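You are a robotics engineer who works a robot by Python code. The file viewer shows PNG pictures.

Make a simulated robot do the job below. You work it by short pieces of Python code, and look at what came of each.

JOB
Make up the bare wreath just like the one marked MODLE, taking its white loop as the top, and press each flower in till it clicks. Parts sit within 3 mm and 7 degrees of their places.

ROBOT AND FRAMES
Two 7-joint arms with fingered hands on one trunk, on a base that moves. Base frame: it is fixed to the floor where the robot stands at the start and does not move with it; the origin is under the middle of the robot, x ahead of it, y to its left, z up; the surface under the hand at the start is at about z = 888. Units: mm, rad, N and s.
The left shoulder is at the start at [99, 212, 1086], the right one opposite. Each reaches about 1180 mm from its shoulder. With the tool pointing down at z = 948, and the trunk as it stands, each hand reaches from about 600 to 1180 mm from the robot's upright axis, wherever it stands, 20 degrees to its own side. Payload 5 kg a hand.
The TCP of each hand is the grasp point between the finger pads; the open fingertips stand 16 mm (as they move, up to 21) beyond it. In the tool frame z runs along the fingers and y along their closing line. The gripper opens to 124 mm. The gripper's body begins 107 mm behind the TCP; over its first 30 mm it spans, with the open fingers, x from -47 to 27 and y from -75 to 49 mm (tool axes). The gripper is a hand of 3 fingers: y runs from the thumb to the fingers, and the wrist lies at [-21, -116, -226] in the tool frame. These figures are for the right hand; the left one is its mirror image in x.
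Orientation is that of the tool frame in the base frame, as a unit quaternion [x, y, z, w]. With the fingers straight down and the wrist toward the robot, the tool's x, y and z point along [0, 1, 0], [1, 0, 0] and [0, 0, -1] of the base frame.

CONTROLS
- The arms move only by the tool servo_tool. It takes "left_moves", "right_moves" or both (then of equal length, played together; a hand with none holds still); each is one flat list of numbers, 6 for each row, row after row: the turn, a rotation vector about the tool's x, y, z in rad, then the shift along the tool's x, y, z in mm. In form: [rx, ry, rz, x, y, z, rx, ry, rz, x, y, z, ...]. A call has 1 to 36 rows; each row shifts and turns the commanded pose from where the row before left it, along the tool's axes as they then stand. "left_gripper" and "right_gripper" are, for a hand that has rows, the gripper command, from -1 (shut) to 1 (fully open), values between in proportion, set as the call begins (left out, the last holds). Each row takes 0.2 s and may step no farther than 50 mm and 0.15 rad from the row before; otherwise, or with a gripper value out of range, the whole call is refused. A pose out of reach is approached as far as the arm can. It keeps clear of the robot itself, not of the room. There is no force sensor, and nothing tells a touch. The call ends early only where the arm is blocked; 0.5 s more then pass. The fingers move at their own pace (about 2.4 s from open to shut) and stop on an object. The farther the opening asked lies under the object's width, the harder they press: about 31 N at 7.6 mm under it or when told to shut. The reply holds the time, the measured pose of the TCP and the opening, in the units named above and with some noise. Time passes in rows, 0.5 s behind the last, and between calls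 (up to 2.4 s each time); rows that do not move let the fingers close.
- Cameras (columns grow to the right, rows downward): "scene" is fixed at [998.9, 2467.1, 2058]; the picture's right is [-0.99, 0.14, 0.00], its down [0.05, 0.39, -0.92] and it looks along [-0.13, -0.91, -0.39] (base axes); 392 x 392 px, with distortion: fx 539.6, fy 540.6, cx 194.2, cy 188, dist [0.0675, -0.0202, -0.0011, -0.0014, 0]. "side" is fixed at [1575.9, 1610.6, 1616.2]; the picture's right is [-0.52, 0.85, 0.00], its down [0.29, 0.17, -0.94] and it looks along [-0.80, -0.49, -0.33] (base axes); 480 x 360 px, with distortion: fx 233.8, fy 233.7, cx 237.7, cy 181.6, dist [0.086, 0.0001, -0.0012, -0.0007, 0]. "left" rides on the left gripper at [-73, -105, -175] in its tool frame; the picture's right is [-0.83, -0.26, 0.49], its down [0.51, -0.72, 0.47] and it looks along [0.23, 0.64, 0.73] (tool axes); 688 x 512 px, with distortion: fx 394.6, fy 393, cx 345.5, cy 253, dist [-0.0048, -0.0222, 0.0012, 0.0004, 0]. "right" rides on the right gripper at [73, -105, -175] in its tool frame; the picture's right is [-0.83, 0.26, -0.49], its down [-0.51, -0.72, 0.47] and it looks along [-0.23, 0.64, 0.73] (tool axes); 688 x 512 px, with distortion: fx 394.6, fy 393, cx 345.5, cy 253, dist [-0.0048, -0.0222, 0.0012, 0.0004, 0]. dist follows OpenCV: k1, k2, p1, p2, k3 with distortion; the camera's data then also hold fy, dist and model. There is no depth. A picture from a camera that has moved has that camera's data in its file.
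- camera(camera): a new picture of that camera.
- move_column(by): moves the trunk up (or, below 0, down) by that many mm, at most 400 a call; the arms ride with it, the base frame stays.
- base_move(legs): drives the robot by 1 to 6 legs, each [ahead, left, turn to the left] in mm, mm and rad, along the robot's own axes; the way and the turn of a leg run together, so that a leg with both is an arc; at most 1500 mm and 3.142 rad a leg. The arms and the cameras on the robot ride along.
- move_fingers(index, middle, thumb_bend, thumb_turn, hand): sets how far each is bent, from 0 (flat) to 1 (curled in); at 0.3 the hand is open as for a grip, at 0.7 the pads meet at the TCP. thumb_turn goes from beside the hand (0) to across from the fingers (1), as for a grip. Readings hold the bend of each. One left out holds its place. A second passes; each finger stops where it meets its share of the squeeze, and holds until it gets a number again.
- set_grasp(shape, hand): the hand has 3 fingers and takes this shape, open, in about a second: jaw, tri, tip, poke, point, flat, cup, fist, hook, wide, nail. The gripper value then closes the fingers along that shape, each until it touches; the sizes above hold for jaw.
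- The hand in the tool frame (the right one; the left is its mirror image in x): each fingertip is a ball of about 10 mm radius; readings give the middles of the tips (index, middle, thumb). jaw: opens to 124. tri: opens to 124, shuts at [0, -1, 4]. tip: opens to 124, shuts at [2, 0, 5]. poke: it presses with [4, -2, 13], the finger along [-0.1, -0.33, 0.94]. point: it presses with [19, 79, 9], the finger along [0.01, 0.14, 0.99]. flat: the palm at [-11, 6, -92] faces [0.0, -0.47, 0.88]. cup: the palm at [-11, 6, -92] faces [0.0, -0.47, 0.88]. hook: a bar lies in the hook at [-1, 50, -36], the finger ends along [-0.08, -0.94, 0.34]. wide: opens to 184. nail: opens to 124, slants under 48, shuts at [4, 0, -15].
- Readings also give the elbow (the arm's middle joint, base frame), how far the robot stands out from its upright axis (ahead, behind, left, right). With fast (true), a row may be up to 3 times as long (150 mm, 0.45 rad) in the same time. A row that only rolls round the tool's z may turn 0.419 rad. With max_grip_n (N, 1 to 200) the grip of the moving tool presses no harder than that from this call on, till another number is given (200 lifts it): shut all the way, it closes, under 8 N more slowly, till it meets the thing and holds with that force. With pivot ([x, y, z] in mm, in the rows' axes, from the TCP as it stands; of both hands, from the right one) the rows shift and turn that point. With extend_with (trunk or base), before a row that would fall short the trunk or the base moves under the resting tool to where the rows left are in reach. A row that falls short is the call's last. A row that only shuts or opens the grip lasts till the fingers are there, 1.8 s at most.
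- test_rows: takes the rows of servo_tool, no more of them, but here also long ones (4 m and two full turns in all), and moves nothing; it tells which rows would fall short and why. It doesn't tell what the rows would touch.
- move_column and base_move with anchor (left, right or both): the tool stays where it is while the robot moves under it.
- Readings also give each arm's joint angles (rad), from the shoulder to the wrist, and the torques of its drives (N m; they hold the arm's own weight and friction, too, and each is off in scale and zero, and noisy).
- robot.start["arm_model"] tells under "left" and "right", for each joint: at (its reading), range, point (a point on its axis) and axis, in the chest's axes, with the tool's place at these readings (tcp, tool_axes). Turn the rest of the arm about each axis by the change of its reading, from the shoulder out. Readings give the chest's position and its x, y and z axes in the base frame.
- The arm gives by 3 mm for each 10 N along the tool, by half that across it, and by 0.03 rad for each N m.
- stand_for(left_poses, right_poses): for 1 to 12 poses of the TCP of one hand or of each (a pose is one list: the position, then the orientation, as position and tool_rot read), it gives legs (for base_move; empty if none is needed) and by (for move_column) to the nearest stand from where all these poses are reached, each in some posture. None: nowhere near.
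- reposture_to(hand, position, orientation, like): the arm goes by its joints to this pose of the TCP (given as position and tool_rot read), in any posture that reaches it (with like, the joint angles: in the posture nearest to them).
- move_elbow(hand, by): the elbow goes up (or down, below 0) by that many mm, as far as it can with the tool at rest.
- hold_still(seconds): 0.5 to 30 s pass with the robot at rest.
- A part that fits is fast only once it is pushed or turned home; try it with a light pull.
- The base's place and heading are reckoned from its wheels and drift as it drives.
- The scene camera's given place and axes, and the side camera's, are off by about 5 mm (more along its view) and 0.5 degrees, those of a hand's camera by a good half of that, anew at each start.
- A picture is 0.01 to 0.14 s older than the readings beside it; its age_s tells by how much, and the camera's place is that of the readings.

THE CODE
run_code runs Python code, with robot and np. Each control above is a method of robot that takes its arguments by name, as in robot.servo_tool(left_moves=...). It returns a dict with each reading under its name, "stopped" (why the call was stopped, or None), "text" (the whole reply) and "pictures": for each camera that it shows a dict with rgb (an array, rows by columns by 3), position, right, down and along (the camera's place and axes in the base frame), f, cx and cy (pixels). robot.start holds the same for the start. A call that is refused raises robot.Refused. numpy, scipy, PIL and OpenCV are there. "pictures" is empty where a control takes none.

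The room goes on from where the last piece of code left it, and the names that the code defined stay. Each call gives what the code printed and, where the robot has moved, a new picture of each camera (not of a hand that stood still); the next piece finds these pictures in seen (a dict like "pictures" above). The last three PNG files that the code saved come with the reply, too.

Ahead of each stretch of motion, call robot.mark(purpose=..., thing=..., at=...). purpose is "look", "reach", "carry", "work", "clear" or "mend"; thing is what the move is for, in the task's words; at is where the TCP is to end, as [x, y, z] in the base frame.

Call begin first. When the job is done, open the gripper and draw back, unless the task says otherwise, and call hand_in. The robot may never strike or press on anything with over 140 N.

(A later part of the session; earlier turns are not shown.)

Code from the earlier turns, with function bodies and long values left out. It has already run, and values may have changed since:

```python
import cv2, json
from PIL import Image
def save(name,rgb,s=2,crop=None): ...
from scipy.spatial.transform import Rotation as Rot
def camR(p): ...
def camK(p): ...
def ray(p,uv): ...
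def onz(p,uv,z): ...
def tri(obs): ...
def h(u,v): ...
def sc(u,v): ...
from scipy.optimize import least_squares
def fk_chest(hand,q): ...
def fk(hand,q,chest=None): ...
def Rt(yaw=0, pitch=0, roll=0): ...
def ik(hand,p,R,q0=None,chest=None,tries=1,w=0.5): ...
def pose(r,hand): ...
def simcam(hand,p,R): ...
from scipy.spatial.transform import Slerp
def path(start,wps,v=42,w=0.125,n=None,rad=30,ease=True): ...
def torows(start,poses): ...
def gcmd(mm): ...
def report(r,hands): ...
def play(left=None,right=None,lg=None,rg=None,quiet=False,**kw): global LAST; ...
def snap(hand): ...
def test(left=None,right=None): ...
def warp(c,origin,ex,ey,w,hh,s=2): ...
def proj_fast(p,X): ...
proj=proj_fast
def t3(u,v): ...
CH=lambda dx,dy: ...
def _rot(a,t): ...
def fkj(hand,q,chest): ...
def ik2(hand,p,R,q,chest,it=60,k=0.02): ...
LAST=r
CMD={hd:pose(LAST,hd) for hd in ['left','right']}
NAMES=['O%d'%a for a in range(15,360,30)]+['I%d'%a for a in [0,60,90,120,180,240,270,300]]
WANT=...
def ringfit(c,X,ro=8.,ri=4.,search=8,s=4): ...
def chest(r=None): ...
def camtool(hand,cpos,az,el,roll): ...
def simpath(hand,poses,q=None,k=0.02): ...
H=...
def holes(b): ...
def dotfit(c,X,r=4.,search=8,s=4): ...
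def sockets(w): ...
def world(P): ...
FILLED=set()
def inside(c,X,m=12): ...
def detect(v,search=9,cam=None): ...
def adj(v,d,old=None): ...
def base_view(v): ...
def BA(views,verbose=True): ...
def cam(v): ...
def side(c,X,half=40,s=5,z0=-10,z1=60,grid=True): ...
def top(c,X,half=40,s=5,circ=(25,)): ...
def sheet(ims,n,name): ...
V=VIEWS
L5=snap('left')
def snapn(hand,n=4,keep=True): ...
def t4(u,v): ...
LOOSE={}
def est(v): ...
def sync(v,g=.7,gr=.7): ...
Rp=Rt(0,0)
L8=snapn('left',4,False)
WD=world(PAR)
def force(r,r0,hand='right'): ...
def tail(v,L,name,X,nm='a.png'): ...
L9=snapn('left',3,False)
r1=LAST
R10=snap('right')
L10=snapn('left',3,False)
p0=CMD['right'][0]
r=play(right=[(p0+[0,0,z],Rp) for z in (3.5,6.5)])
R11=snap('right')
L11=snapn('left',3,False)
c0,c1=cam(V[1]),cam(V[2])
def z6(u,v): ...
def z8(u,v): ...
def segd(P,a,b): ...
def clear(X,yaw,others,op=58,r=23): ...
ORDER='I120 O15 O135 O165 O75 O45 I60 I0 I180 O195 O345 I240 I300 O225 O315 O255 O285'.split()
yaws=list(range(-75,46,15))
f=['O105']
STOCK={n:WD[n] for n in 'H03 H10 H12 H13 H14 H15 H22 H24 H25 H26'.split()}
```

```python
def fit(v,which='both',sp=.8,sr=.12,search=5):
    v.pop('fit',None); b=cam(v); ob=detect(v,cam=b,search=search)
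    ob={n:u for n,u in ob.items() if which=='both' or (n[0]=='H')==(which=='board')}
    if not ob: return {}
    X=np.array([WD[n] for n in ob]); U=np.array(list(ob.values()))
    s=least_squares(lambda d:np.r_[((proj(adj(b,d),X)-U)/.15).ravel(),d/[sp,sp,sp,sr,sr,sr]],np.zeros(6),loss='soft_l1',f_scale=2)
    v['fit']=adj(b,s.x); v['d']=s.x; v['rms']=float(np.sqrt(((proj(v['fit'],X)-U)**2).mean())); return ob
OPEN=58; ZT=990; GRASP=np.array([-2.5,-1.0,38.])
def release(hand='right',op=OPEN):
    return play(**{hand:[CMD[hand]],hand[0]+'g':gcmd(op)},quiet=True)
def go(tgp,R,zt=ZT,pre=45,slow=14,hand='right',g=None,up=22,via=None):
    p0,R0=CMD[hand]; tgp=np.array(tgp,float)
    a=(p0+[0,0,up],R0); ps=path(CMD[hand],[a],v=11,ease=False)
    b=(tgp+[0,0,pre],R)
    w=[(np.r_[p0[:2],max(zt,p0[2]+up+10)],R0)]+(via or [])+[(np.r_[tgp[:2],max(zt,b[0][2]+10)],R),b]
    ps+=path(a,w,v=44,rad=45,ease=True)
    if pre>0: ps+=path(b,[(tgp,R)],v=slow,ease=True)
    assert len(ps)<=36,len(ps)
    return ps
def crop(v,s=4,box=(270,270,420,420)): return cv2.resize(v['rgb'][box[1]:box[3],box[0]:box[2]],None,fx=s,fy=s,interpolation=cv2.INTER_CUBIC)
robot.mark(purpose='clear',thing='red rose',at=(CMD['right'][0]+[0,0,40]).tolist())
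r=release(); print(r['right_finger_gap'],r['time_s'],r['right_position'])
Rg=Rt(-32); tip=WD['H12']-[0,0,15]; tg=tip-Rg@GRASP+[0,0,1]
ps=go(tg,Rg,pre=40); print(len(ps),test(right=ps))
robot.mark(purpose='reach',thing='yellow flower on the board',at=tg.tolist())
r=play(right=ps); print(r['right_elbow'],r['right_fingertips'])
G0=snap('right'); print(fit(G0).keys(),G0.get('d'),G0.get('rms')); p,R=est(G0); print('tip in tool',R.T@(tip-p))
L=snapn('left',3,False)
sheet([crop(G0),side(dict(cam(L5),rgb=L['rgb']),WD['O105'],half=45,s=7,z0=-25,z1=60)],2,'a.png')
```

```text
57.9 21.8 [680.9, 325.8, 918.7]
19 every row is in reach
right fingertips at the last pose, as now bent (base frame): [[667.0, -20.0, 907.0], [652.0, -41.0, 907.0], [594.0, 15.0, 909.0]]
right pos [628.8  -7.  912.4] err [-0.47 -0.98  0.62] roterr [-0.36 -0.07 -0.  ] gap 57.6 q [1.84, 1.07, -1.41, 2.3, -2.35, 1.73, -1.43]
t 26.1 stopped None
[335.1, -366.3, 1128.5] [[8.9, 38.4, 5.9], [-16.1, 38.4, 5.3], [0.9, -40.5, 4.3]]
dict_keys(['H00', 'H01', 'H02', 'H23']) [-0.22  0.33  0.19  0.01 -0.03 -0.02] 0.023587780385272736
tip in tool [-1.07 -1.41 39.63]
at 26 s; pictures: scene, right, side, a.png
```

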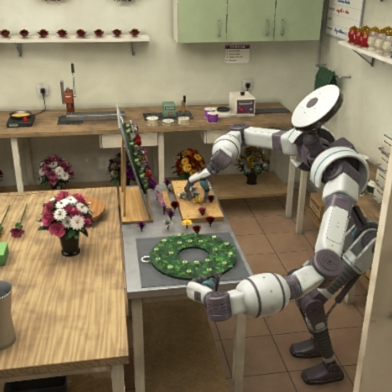

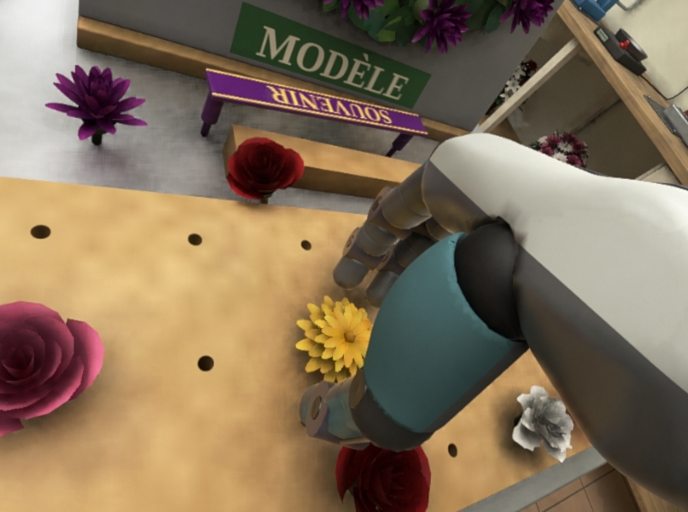

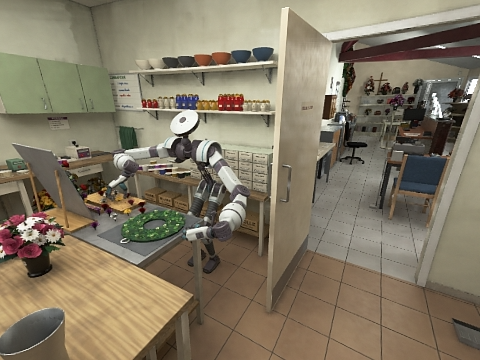

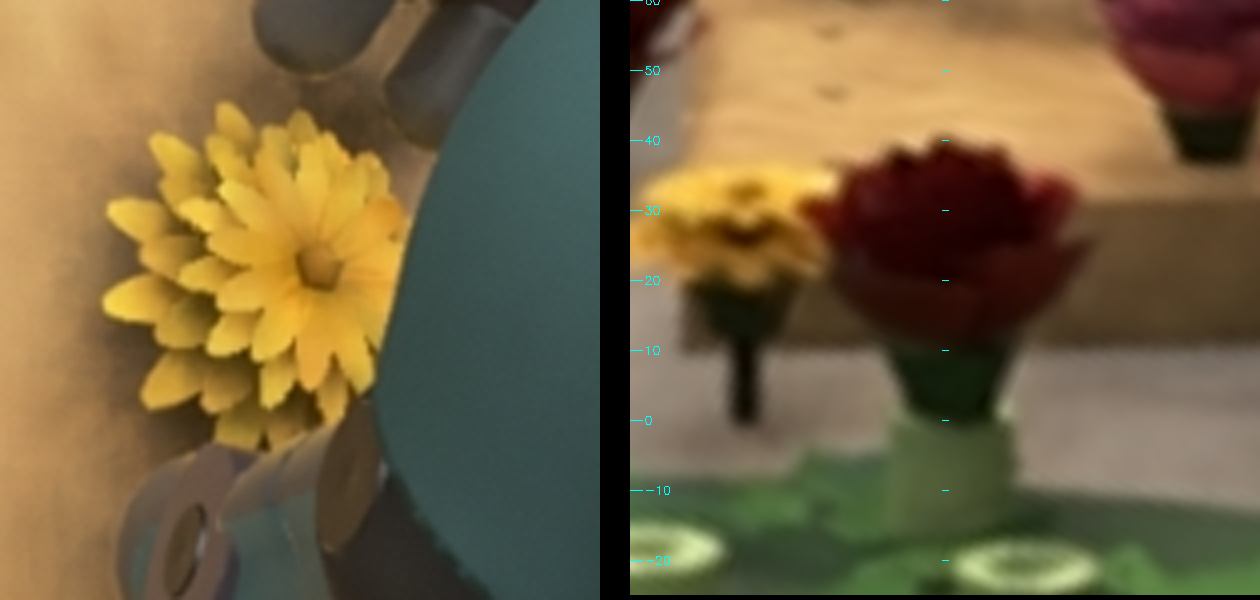

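```python
def grab(G0,tip,dz=38.4,F=15,hand='right'):
    """small centring while the fingers close; returns tip in tool"""
    sync(G0,1,.7); p,R=CMD[hand]; t=R.T@(tip-p); want=np.array([-2.0,-1.0,dz]); d=t-want
    d[np.abs(d)<.4]=0
    r=play(**{hand:[(p+R@d,R)]*4,hand[0]+'g':-1},max_grip_n=F,quiet=True)
    print('closed: gap',r[hand+'_finger_gap'],r[hand+'_fingertips'],'t',r['time_s'])
    return t-d
def carry(n,yaw,TIP,hz=16,R=None,via=None,zt=ZT):
    Rp=Rt(yaw) if R is None else R; hov=WD[n]+[0,0,hz]-Rp@TIP
    ps=go(hov,Rp,pre=0,via=via,zt=zt)
    robot.mark(purpose='carry',thing=WANT[n]+' flower to its socket',at=hov.tolist())
    r=play(right=ps); print('elbow',r['right_elbow'],r['right_fingertips'])
def obscam(n=4):
    L=snapn('left',n,False); L['fit']=cam(L5); b=cam(L5); ob={}
    for m in NAMES:
        if m in FILLED: continue
        uv,q=ringfit(b|{'rgb':L['rgb']},WD[m],ro=9.1,ri=4.3,search=10)
        if q>.75: ob[m]=uv
    if ob:
        X=np.array([WD[m] for m in ob]); U=np.array(list(ob.values()))
        s=least_squares(lambda d:np.r_[((proj(adj(b,d),X)-U)/.15).ravel(),d/[1,1,1,.15,.15,.15]],np.zeros(6),loss='soft_l1',f_scale=1.5)
        b=adj(b,s.x); print('observer',len(ob),s.x)
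    return dict(b,rgb=L['rgb'])
def plane_xy(c,X,Y):
    """where the ray to Y cuts the upright plane through X: (right, up)"""
    d=np.array(X-c['position']); d[2]=0; d/=np.linalg.norm(d); ex=np.array([d[1],-d[0],0]); rr=Y-c['position']
    Z=c['position']+rr*((X-c['position'])@d)/(rr@d)-X; return np.array([Z@ex,Z[2]])
def hoverlook(n,TIP,Gs=(),name='a.png'):
    global H,OC
    H=snapn('right',2); ob=fit(H,'wreath',sp=1.2,sr=.15); print(list(ob),H.get('d'),H.get('rms'))
    p,R=est(H); T=p+R@TIP; print('expected tip - socket',T-WD[n])
    OC=obscam(); b=side(OC,WD[n],half=35,s=10,z0=-8,z1=72)
    u,w=plane_xy(OC,WD[n],T); print('expected in side view',u,w)
    for dx in (-2.5,2.5): cv2.line(b,(int((35+u+dx)*10),int((72-w)*10)),(int((35+u+dx)*10),int((72-w+2)*10)),(255,255,0),1)
    a=crop(H,5,(280,280,400,440)).copy(); c=cam(H)
    for X,rr,col in [(WD[n],9.1,(0,255,255)),(T,2.5,(255,255,0))]:
        q=(proj(c,X+rr*np.c_[np.cos(np.arange(24)*np.pi/12),np.sin(np.arange(24)*np.pi/12),np.zeros(24)])-[280,280]+.5)*5-.5
        for x in q[::2]: cv2.circle(a,(int(round(x[0])),int(round(x[1]))),1,col,-1)
    Image.fromarray(np.hstack([crop(g,5,(280,280,400,440)) for g in Gs]+[a,b])).save(name)
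    return T
TIP=grab(G0,tip); G1=snap('right')
carry('I120',-12,TIP)
T=hoverlook('I120',TIP,[G1])
```

```text
closed: gap 42.2 [[8.1, 29.8, 5.1], [-15.8, 31.2, 5.0], [0.5, -32.7, 3.4]] t 27.4
right pos [676.7 398.6 945.4] err [ 1.89  0.92 -0.7 ] roterr [ 0.09  0.07 -0.34] gap 42.4 q [2.14, 0.24, -1.64, 1.88, -2.18, 1.68, -1.29]
t 31.1 stopped None
elbow [553.2, -40.6, 1204.2] [[8.9, 28.7, 4.8], [-15.7, 30.0, 5.2], [-0.3, -32.5, 3.0]]
['O15', 'O45', 'O135', 'O315', 'O345', 'I0', 'I60', 'I180', 'I270', 'I300'] [ 0.46  0.28 -0.77 -0.09  0.02 -0.04] 0.07198419247550414
expected tip - socket [ 0.39  0.19 16.38]
observer 15 [-0.2  -0.59  0.72 -0.03 -0.07  0.01]
expected in side view -0.37930228422739043 16.32398412046018
at 31 s; pictures: scene, right, side, a.png
```

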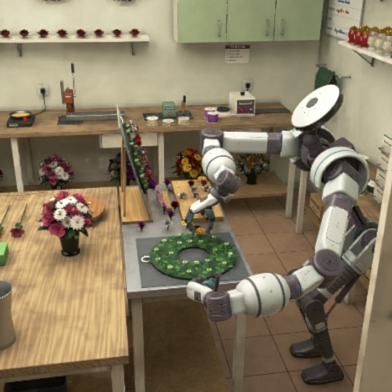

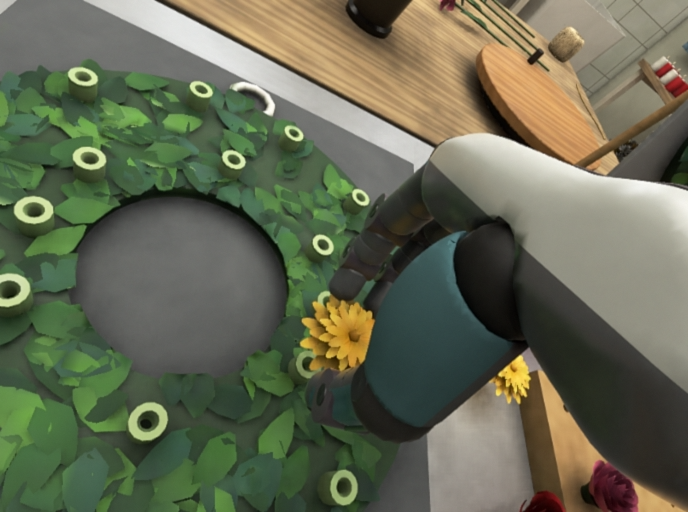

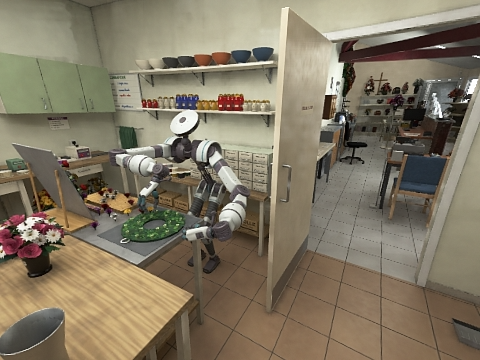

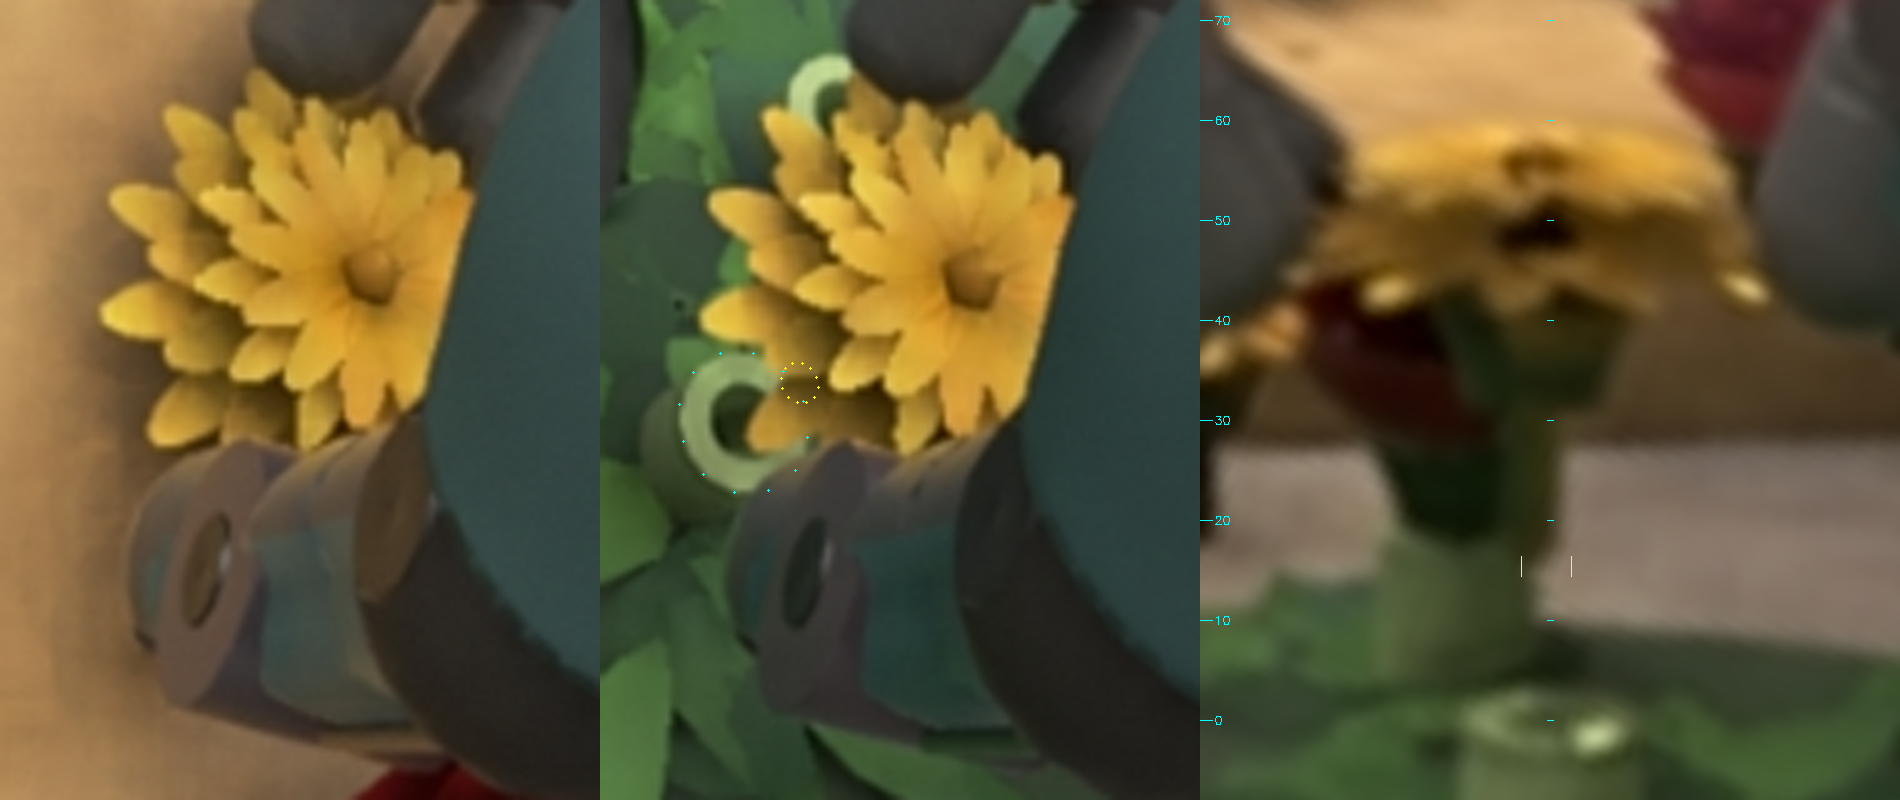

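```python
def insert(n,dxy,hz,press=4.5,hand='right',pull=True):
    global RH,RP,RU
    RH=LAST; p0,R=CMD[hand]; p0=p0.copy(); m0=np.array(RH[hand+'_position']); d=np.r_[dxy,0]
    zs=[-(hz-8)*.6,-(hz-5),-(hz-1),-(hz+3),-(hz+8),-(hz+13),-(hz+15+press*.4),-(hz+15+press)]
    robot.mark(purpose='work',thing='press %s flower into its socket'%WANT[n],at=(p0+d+[0,0,-hz-15]).tolist())
    RP=play(**{hand:[(p0+d+[0,0,z],R) for z in zs]},quiet=True)
    mv=np.array(RP[hand+'_position'])-m0; give=mv[2]-zs[-1]
    print('press: moved',mv-d,'seat at',-(hz+15),'give %.1f'%give,'F',force(RP,RH,hand),RP[hand+'_fingertips'],RP['stopped'])
    ims=[]; v=snap(hand); ims+=[crop(v,4,(280,280,400,430))]
    L=snapn('left',2,False); ims+=[side(dict(OC,rgb=L['rgb']),WD[n],half=30,s=8,z0=-25,z1=50)]
    ok=abs(mv[2]+hz+15)<2.3 and not RP['stopped']
    if ok and pull:
        p1=CMD[hand][0].copy(); up=max(give,0)+3.0
        robot.mark(purpose='work',thing='light pull on the flower',at=(p1+[0,0,up]).tolist())
        RU=play(**{hand:[(p1+[0,0,up*.55],R),(p1+[0,0,up],R)]},quiet=True)
        mv2=np.array(RU[hand+'_position'])-m0
        print('pull: rose %.1f lag %.1f'%(mv2[2]-mv[2],zs[-1]+up-mv2[2]),'F',force(RU,RH,hand))
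        L=snapn('left',2,False); ims+=[side(dict(OC,rgb=L['rgb']),WD[n],half=30,s=8,z0=-25,z1=50)]
    Image.fromarray(np.hstack(ims)).save('b.png'); return ok
ok=insert('I120',[-1.7,0.7],16.3); print(ok)
```

```text
press: moved [ -0.4  -0.  -30.3] seat at -31.3 give 5.5 F [ 0.87  2.73 -7.78] [[8.9, 28.7, 4.8], [-15.7, 30.0, 5.2], [-0.3, -32.5, 3.0]] None
pull: rose 2.3 lag 0.7 F [ 0.16 -0.47  4.17]
True
at 34 s; pictures: scene, right, side, b.png
```

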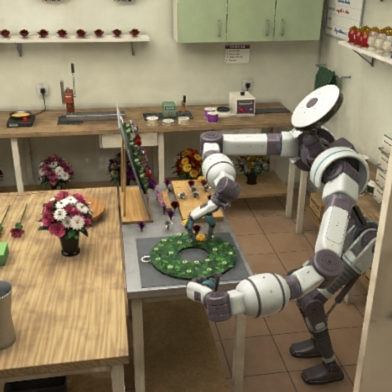

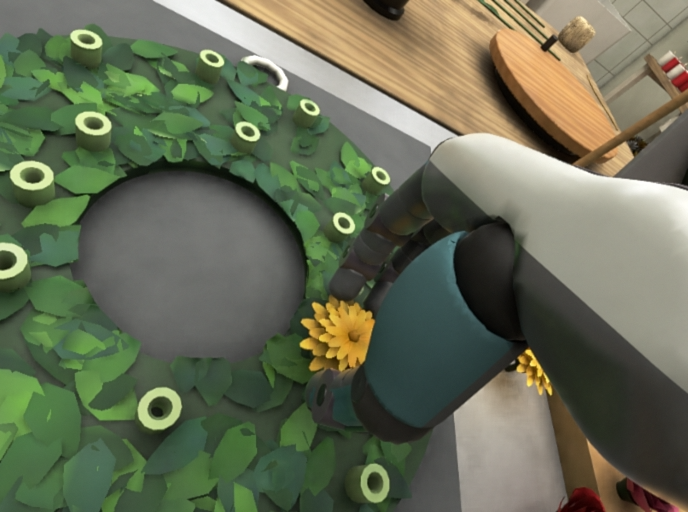

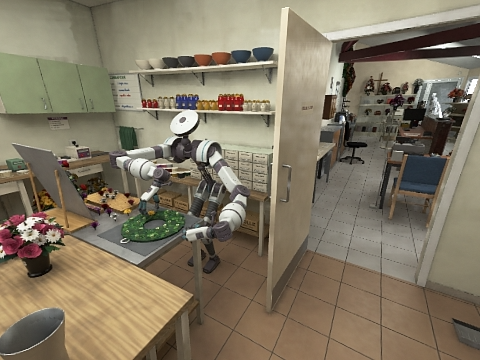

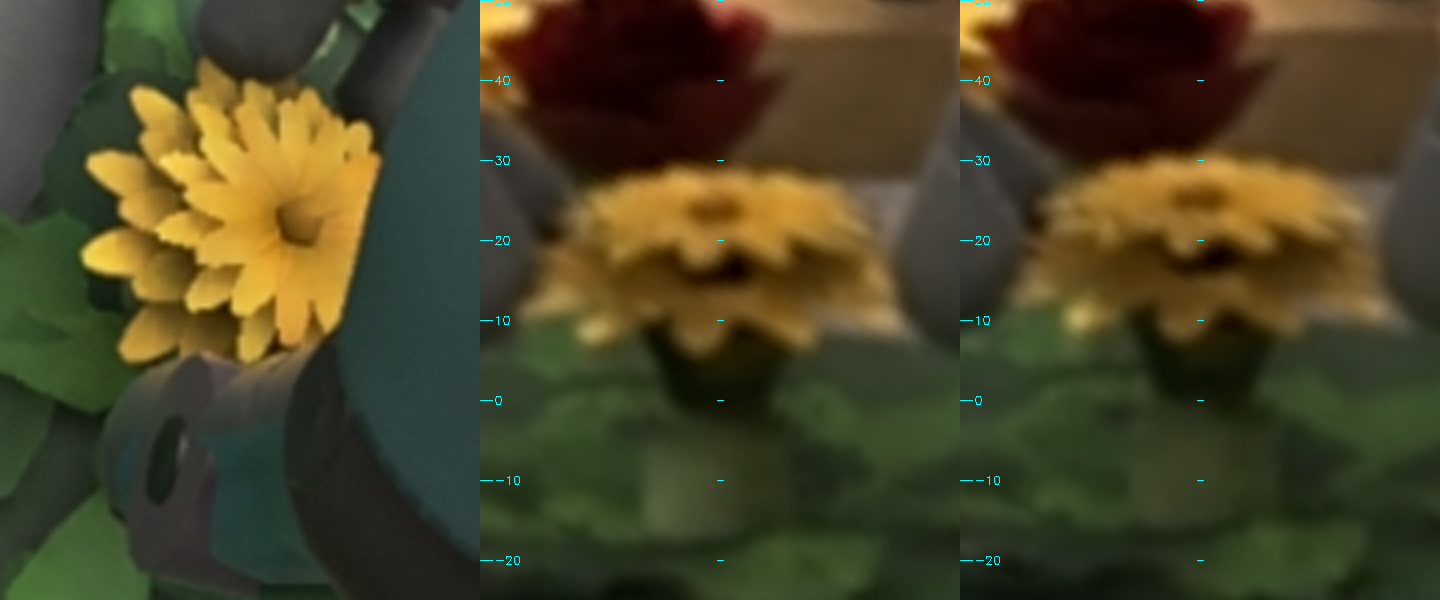

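```python
FILLED.add('I120'); STOCK.pop('H12')
def grab(G0,tip,dz=38.4,F=15,hand='right',loose=False):
    sync(G0,1,.7); p,R=CMD[hand]; t=R.T@(tip-p); want=np.array([-2.6,-0.2,dz]); d=t-want
    d[np.abs(d)<.35]=0
    if loose and np.abs(d).max()>1.2:
        play(**{hand:[(p+R@d,R)]},quiet=True)
    r=play(**{hand:[(p+R@d,R)]*4,hand[0]+'g':-1},max_grip_n=F,quiet=True)
    print('shift',d,'closed: gap',r[hand+'_finger_gap'],r[hand+'_fingertips'],'t',r['time_s'])
    return t-d
def reach(tip,yaw,what,dz=38.4,R=None,prev='flower',pre=42,op=OPEN,via=None):
    global G0
    robot.mark(purpose='clear',thing=prev,at=(CMD['right'][0]+[0,0,40]).tolist())
    r=release(op=op)
    Rg=Rt(yaw) if R is None else R; tg=tip-Rg@[-2.6,-.2,dz]+[0,0,.5]
    ps=go(tg,Rg,pre=pre,via=via); tx=test(right=ps)
    assert tx.startswith('every'),tx
    robot.mark(purpose='reach',thing=what,at=tg.tolist())
    r=play(right=ps); print('elbow',r['right_elbow'],r['right_fingertips'])
    G0=snapn('right',2); print(list(fit(G0)),G0.get('d'),G0.get('rms')); p,R=est(G0); print('tip in tool',R.T@(tip-p))
tip=LOOSE['whiteT']
reach(tip,-25,'white flower on the table',prev='yellow flower')
OC=obscam()
sheet([crop(G0),side(OC,tip,half=60,s=7,z0=-10,z1=75)],2,'a.png')
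```

```text
right pos [801.8 211.9 898.5] err [-0.28  0.33 -0.4 ] roterr [ 0.1   0.06 -0.16] gap 55.4 q [2.08, 0.51, -1.68, 1.75, -2.25, 1.55, -1.4]
t 38.7 stopped None
elbow [516.3, -164.9, 1176.5] [[8.6, 37.8, 5.1], [-15.6, 39.0, 4.6], [-0.3, -39.6, 3.8]]
['O75', 'H02'] [ 0.17 -0.1  -0.19 -0.02  0.05  0.01] 0.004547212411671761
tip in tool [-2.77  0.02 38.82]
observer 16 [-0.29 -0.46  0.33 -0.03 -0.07  0.03]
at 39 s; pictures: scene, right, side, a.png
```

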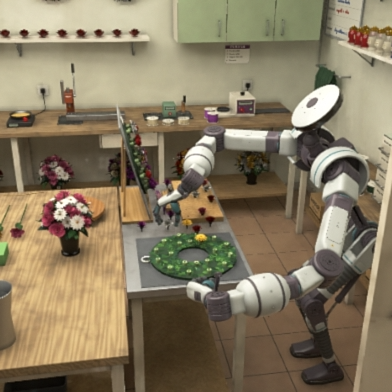

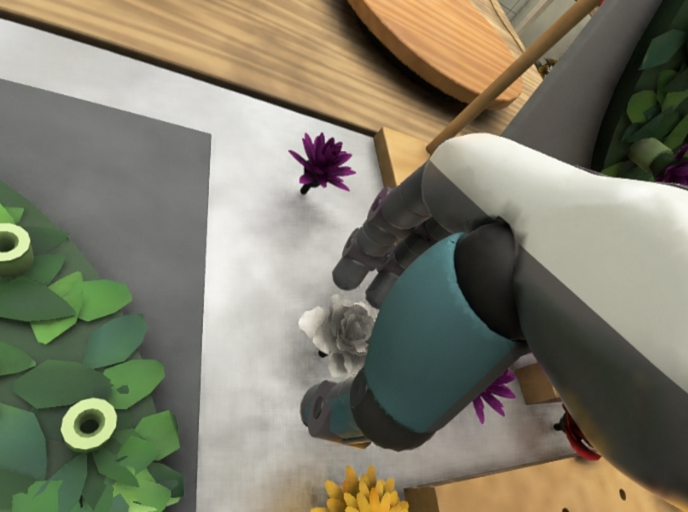

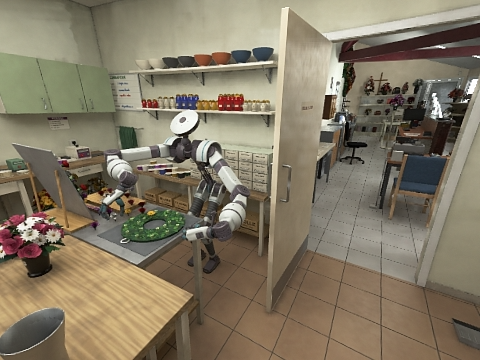

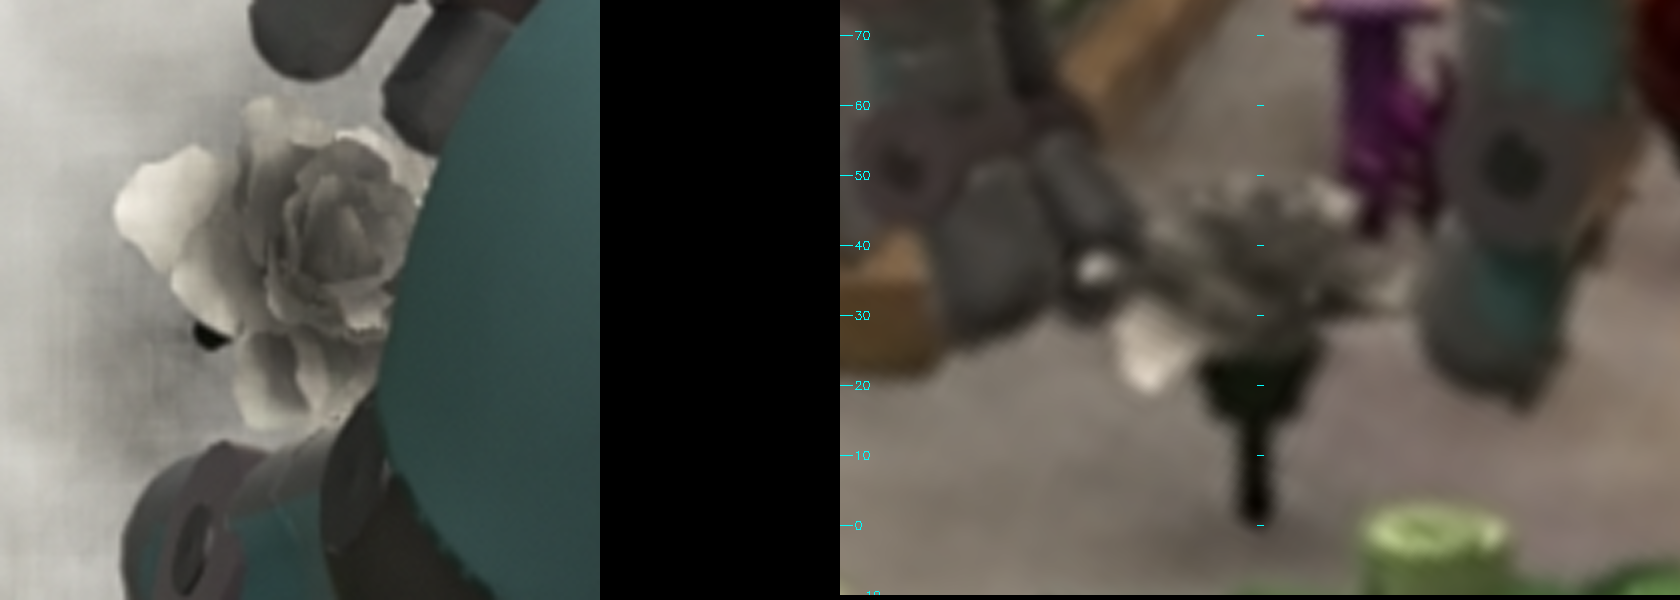

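```python
def c4(u,v): return (270+(u+.5)/4-.5,270+(v+.5)/4-.5)
def c5(u,v): return (280+(u+.5)/5-.5,280+(v+.5)/5-.5)
tip=onz(cam(G0),c4(212,332),860)[0]; print(tip,LOOSE['whiteT'])
TIP=grab(G0,tip,loose=True); G1=snap('right')
carry('O15',-15,TIP)
T=hoverlook('O15',TIP,[G1])
```

```text
[802.22 207.99 860.  ] [800.8 209.3 860. ]
shift [-0.75  2.04  0.42] closed: gap 43.3 [[9.1, 31.6, 5.0], [-16.1, 30.7, 5.5], [-0.2, -32.0, 3.8]] t 40.9
right pos [874.9 443.2 944.7] err [-0.35  0.58 -1.4 ] roterr [ 0.02  0.16 -0.21] gap 42.0 q [2.12, 0.04, -1.64, 1.22, -2.17, 1.45, -1.63]
t 43.9 stopped None
elbow [559.2, 55.1, 1196.7] [[9.1, 31.6, 5.0], [-16.1, 30.7, 5.5], [-0.6, -33.0, 3.4]]
['O15', 'O345', 'I0'] [ 0.11  0.39 -0.9   0.09  0.12 -0.16] 0.16215951474118753
expected tip - socket [-0.22 -0.24 16.36]
observer 15 [-0.35 -0.28  0.26 -0.01 -0.06  0.04]
expected in side view 0.28665892015789185 16.40450006416131
at 44 s; pictures: scene, right, side, a.png
```

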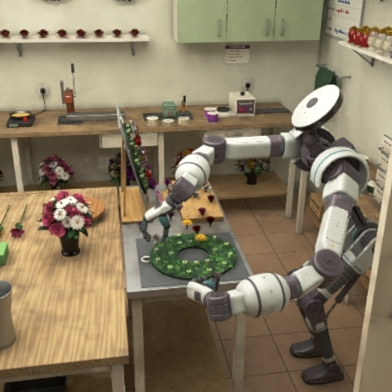

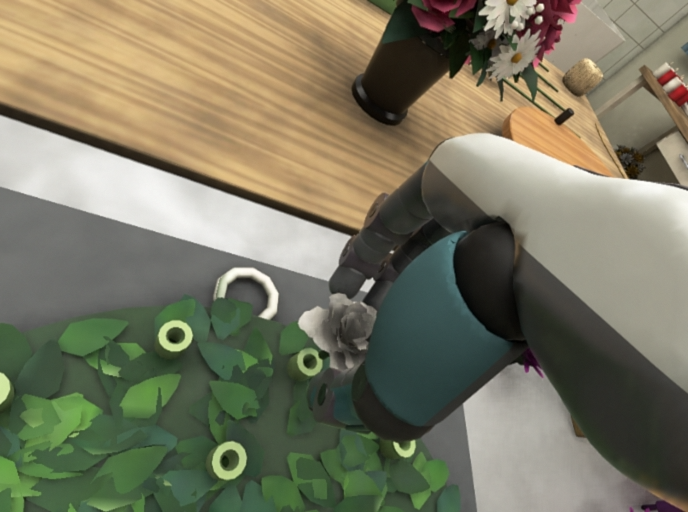

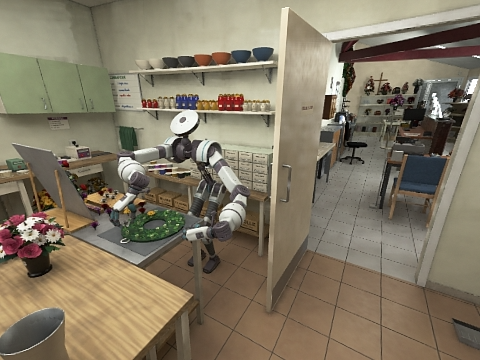

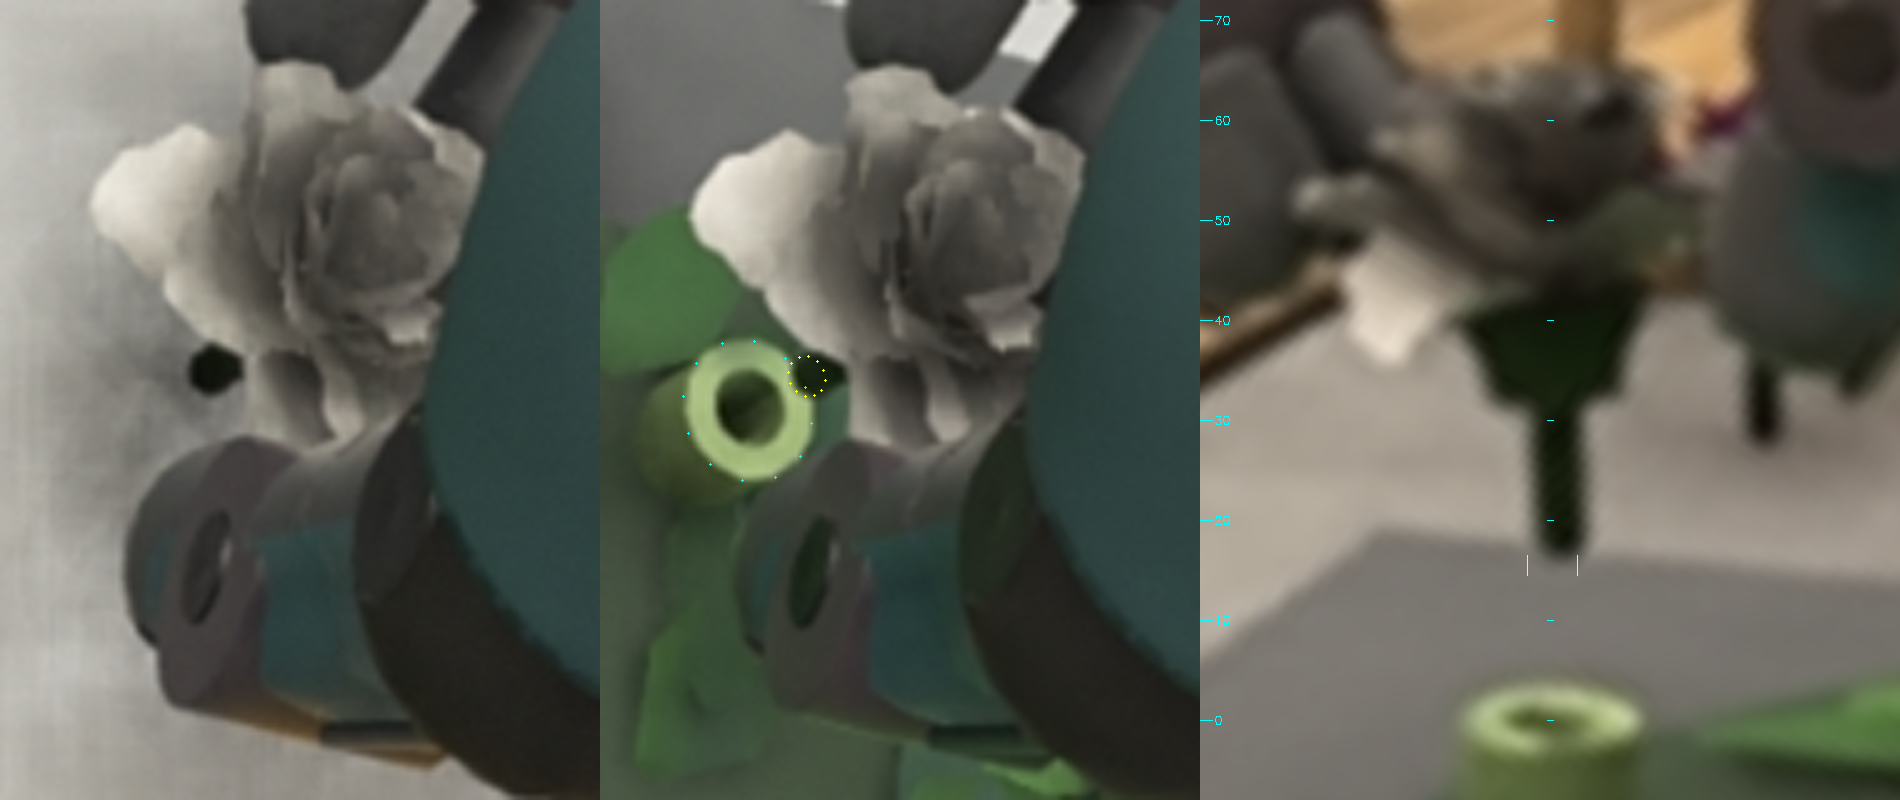

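```python
def rise(La,Lb,X,c):
    """upward shift (mm) of the picture patch round X between two observer pictures"""
    A=side(dict(c,rgb=La['rgb']),X,half=14,s=3,z0=-12,z1=12,grid=False); B=side(dict(c,rgb=Lb['rgb']),X,half=14,s=3,z0=-12,z1=12,grid=False)
    g=lambda a:(lambda x:x-cv2.GaussianBlur(x,(0,0),9))(a.astype(np.float32).mean(2))
    try:
        cc,M=cv2.findTransformECC(g(A),g(B),np.eye(2,3,dtype=np.float32),cv2.MOTION_TRANSLATION,(3,60,1e-5),None,3)
        return -M[1,2]/3 if cc>.8 else np.nan
    except cv2.error: return np.nan
def lifted(n,La,Lb,c):
    near=sorted([m for m in NAMES if m!=n],key=lambda m:np.linalg.norm(WD[m]-WD[n]))[:5]
    w=[rise(La,Lb,WD[m]+([0,0,20] if m in FILLED else [0,0,-3]),c) for m in near]
    f=rise(La,Lb,WD[n]+[0,0,20],c)
    bg=[rise(La,Lb,np.array(X,float),c) for X in ([523,166,875],[866,132,868],[556,132,915],[960,130,868],[625,132,912])]
    print('rise: flower %.2f'%f,'wreath',np.round(w,2),'background',np.round(bg,2))
    return f,np.nanmedian(w),np.nanmedian(bg)
def insert(n,dxy,hz,press=4.5,hand='right',pull=True):
    global RH,RP,RU,LP,LU
    RH=LAST; p0,R=CMD[hand]; p0=p0.copy(); m0=np.array(RH[hand+'_position']); d=np.r_[dxy,0]
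    zs=[-(hz-8)*.6,-(hz-5),-(hz-1),-(hz+3),-(hz+8),-(hz+13),-(hz+15+press*.4),-(hz+15+press)]
    robot.mark(purpose='work',thing='press %s flower into its socket'%WANT[n],at=(p0+d+[0,0,-hz-15]).tolist())
    RP=play(**{hand:[(p0+d+[0,0,z],R) for z in zs]},quiet=True)
    mv=np.array(RP[hand+'_position'])-m0; give=mv[2]-zs[-1]
    print('press: moved',mv-d,'seat at',-(hz+15),'give %.1f'%give,'F',force(RP,RH,hand),RP['stopped'])
    v=snap(hand); ims=[crop(v,3,(280,280,400,430))]
    LP=snapn('left',3,False); ims+=[side(dict(OC,rgb=LP['rgb']),WD[n],half=30,s=6,z0=-25,z1=50)]
    ok=abs(mv[2]+hz+15)<2.3 and not RP['stopped']
    if ok and pull:
        p1=CMD[hand][0].copy(); up=max(give,0)+3.0
        robot.mark(purpose='work',thing='light pull on the flower',at=(p1+[0,0,up]).tolist())
        RU=play(**{hand:[(p1+[0,0,up*.55],R),(p1+[0,0,up],R)]},quiet=True)
        mv2=np.array(RU[hand+'_position'])-m0
        print('pull: rose %.1f lag %.1f'%(mv2[2]-mv[2],zs[-1]+up-mv2[2]),'F',force(RU,RH,hand))
        LU=snapn('left',3,False); ims+=[side(dict(OC,rgb=LU['rgb']),WD[n],half=30,s=6,z0=-25,z1=50)]
        f,w,b=lifted(n,LP,LU,OC); ok=bool(w-b>.3 and f-w<1.2)
    Image.fromarray(np.hstack(ims)).save('b.png'); print('ok',ok)
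    if ok: FILLED.add(n)
    return ok
ok=insert('O15',[0.8,0.6],16.4); STOCK.pop('whiteT')
# model flowers, for clearance
MP={}
for nm,ob in [('yelL',[(V[1],h(370,81)),(V[7],(417,123)),(V[9],(559,39))]),('yelR',[(V[1],h(654,270)),(V[2],t3(746,836)),(V[9],(682,156))]),('white',[(V[1],h(484,246)),(V[9],(581,146)),(V[2],t3(514,826))]),('purL',[(V[1],h(280,160)),(V[7],(354,159)),(V[9],(472,88))])]:
    X,e=tri([(cam(v),u) for v,u in ob]); MP[nm]=X; print(nm,X,np.abs(e).max())
print('ledge',onz(c0,z8(886,125),872),onz(c0,z8(877,160),860))
```

```text
press: moved [  1.3  -2.1 -32. ] seat at -31.4 give 3.9 F [-0.14  2.68 -3.92] None
pull: rose 1.3 lag 1.7 F [-0.44  3.32  6.15]
rise: flower 0.37 wreath [0.84 0.83 0.82 0.75 0.73] background [0.28 0.89 0.32 0.75 0.62]
ok False
yelL [ 882.85   10.1  1087.67] 1.9977271028529344
yelR [ 889.88 -155.87 1084.38] 2.1363599053727285
white [ 873.92  -73.33 1042.03] 1.405132602432218
purL [ 866.51   39.54 1023.64] 0.8701085959646377
ledge [[ 883.98 -278.41  872.  ]] [[ 884.49 -282.72  860.  ]]
at 46 s; pictures: scene, right, side, b.png
```

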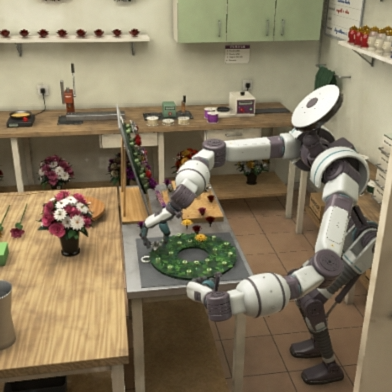

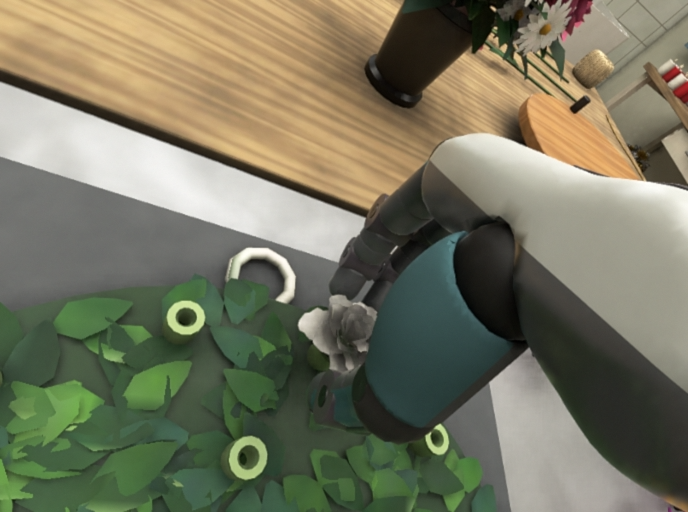

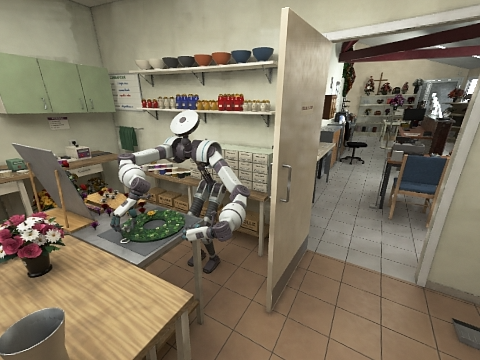

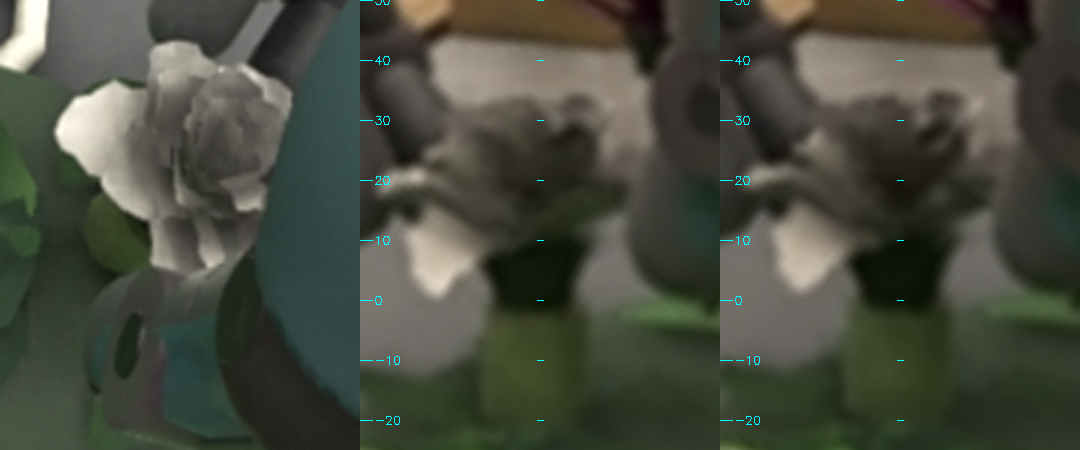

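```python
FILLED.add('O15')
HP=np.array([[x,y,z] for x in (-30,25) for y,z in [(-50,15),(50,15),(-66,-20),(68,-45),(-66,-70),(62,-90),(-75,-120),(49,-120),(-110,-170),(0,-170)]])
def modelclear(p,R,hand='right'):
    sg=1 if hand=='right' else -1
    pts=np.vstack([HP*[sg,1,1],[[73*sg,-105,-175],[-21*sg,-116,-226]]])@R.T+p; rad=np.r_[np.zeros(len(HP)),35,75]
    n=np.array([-.95,-.035,.31]); c=np.array([891,-73,1130.]); d=(pts-c)@n; rr=np.linalg.norm((pts-c)-np.outer(d,n),axis=1)
    d1=np.hypot(np.maximum(d,0),np.maximum(rr-188,0))
    d2=np.hypot(np.maximum(d+68,0),np.maximum(np.abs(pts[:,1]+73)-208,0))
    return float((np.minimum(d1,d2)-rad).min())
def approach(tip,yaw,what,up=50,prev='flower',via=None,R=None,op=OPEN,zt=ZT):
    global G0
    Rg=Rt(yaw) if R is None else R; tg=tip-Rg@[-2.6,-.2,38.4]+[0,0,up]
    ps=go(tg,Rg,pre=0,via=via,zt=zt); tx=test(right=ps); mc=min(modelclear(*x) for x in ps); print(len(ps),'model clearance',mc)
    assert tx.startswith('every') and mc>8,tx
    robot.mark(purpose='clear',thing=prev,at=(CMD['right'][0]+[0,0,40]).tolist())
    r=release(op=op)
    robot.mark(purpose='reach',thing=what,at=tg.tolist())
    r=play(right=ps); print('elbow',r['right_elbow'],r['right_fingertips'])
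    G0=snapn('right',3); print(list(fit(G0)),G0.get('d'),G0.get('rms')); p,R=est(G0); print('tip in tool',R.T@(tip-p))
LOOSE['purpleC']=np.array([834,-266,860.])
approach(LOOSE['purpleC'],-28,'purple flower at the right end of the table',up=55,prev='white flower',via=[(np.array([745,230,1000.]),Rt(-18)),(np.array([735,-190,1000.]),Rt(-26))])
GC=G0
save('a.png',G0['rgb'],4,(140,220,460,512))
```

```text
24 model clearance 4.22872891147537
Traceback (most recent call last):
  File "code31", line 22, in <module>
    approach(LOOSE['purpleC'],-28,'purple flower at the right end of the table',up=55,prev='white flower',via=[(np.array([745,230,1000.]),Rt(-18)),(np.array([735,-190,1000.]),Rt(-26))])
    ~~~~~~~~^^^^^^^^^^^^^^^^^^^^^^^^^^^^^^^^^^^^^^^^^^^^^^^^^^^^^^^^^^^^^^^^^^^^^^^^^^^^^^^^^^^^^^^^^^^^^^^^^^^^^^^^^^^^^^^^^^^^^^^^^^^^^^^^^^^^^^^^^^^^^^^^^^^^^^^^^^^^^^^^^^^^^^^^^^^^^
  File "code31", line 15, in approach
    assert tx.startswith('every') and mc>8,tx
           ^^^^^^^^^^^^^^^^^^^^^^^^^^^^^^^
AssertionError: every row is in reach
right fingertips at the last pose, as now bent (base frame): [[866.0, -271.0, 947.0], [854.0, -292.0, 947.0], [805.0, -250.0, 950.0]]
at 46 s; pictures: scene, side
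```

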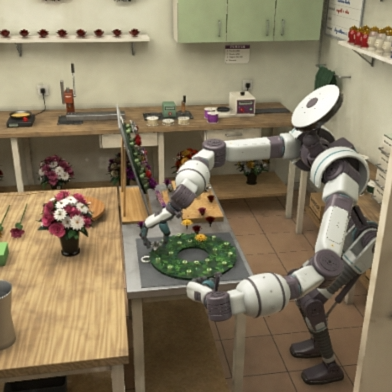

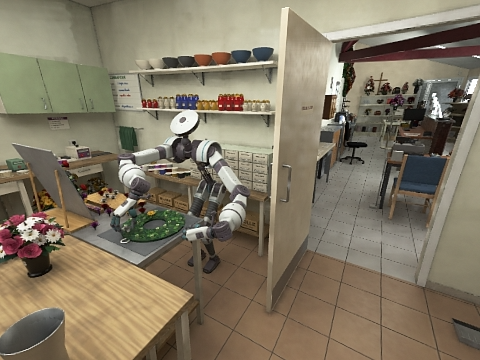

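```python
approach(LOOSE['purpleC'],-48,'purple flower at the right end of the table',up=50,prev='white flower',zt=962,via=[(np.array([800,340,1000.]),Rt(-18)),(np.array([735,150,1000.]),Rt(-24)),(np.array([730,-215,990.]),Rt(-44))])
GC=G0
save('a.png',G0['rgb'],4,(140,220,460,512))
```

```text
23 model clearance 17.644670454648715
Traceback (most recent call last):
  File "code32", line 2, in <module>
    approach(LOOSE['purpleC'],-48,'purple flower at the right end of the table',up=50,prev='white flower',zt=962,via=[(np.array([800,340,1000.]),Rt(-18)),(np.array([735,150,1000.]),Rt(-24)),(np.array([730,-215,990.]),Rt(-44))])
    ~~~~~~~~^^^^^^^^^^^^^^^^^^^^^^^^^^^^^^^^^^^^^^^^^^^^^^^^^^^^^^^^^^^^^^^^^^^^^^^^^^^^^^^^^^^^^^^^^^^^^^^^^^^^^^^^^^^^^^^^^^^^^^^^^^^^^^^^^^^^^^^^^^^^^^^^^^^^^^^^^^^^^^^^^^^^^^^^^^^^^^^^^^^^^^^^^^^^^^^^^^^^^^^^^^^^^^^^^^^^^^^
  File "code31", line 19, in approach
    r=play(right=ps); print('elbow',r['right_elbow'],r['right_fingertips'])
  File "code6", line 47, in play
    r=robot.servo_tool(**a,**kw); LAST=r; LOG.append(r)
Refused: row 21 steps farther than a row can; nothing moved
at 48 s; pictures: scene, right, side
```

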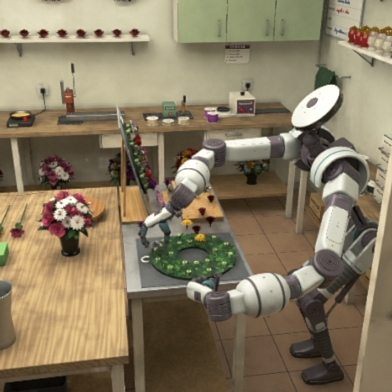

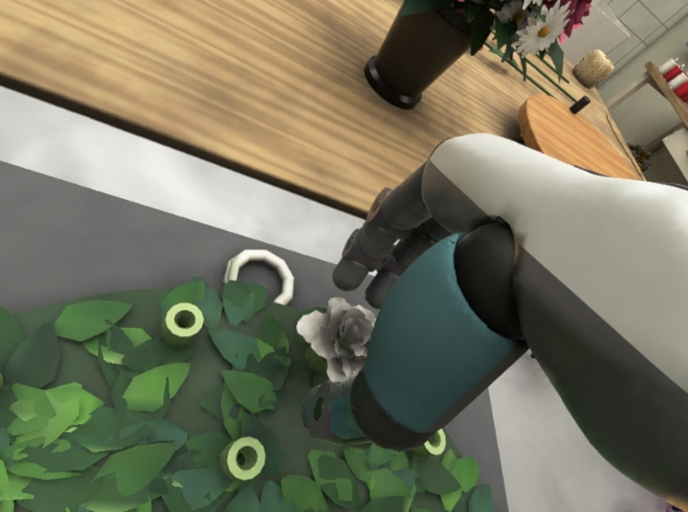

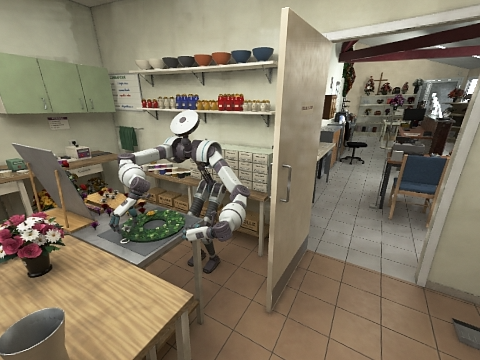

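```python
_path0=path
def path(start,wps,v=42,w=0.125,n=None,rad=30,ease=True):
    D=[start]+_path0(start,wps,v=v,w=w,n=300,rad=rad,ease=False)
    PP=np.array([d[0] for d in D]); RR=Rot.from_matrix([d[1] for d in D])
    ds=np.maximum(np.linalg.norm(np.diff(PP,axis=0),axis=1)/v,(RR[:-1].inv()*RR[1:]).magnitude()/w)+1e-9
    s=np.r_[0,np.cumsum(ds)]; T=s[-1]
    if n is None: n=max(1,int(np.ceil(T-1e-6+(1.5 if ease and T>1 else 0))))
    wt=np.ones(n)
    if ease and n>=3:
        wt[0]=.55; wt[-1]=.3
        if n>=5: wt[-2]=.7
    xs=np.minimum(np.cumsum(wt)/wt.sum()*T,T); sl=Slerp(s,RR)
    return [(np.array([np.interp(x,s,PP[:,k]) for k in range(3)]),sl(x).as_matrix()) for x in xs]
def release(hand='right',op=OPEN):
    if LAST[hand+'_finger_gap']>52 and abs(LAST[hand+'_finger_gap']-op)<4: return LAST
    return play(**{hand:[CMD[hand]],hand[0]+'g':gcmd(op)},quiet=True)
approach(LOOSE['purpleC'],-48,'purple flower at the right end of the table',up=50,prev='white flower',zt=962,via=[(np.array([800,340,1000.]),Rt(-18)),(np.array([735,150,1000.]),Rt(-24)),(np.array([730,-215,990.]),Rt(-44))])
GC=G0
save('a.png',G0['rgb'],4,(140,220,460,512))
```

```text
23 model clearance 17.644670454648715
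right pos [ 835.8 -265.9  947.6] err [-0.27 -1.49 -0.8 ] roterr [-0.08  0.21 -0.06] gap 56.6 q [2.16, 1.08, -1.67, 1.57, -2.18, 1.38, -1.73]
t 52.7 stopped None
elbow [338.9, -367.7, 1196.8] [[8.3, 37.8, 4.6], [-16.0, 38.7, 5.5], [-1.2, -39.8, 3.8]]
[] None None
tip in tool [-1.27 -1.02 87.61]
at 53 s; pictures: scene, right, side, a.png
```

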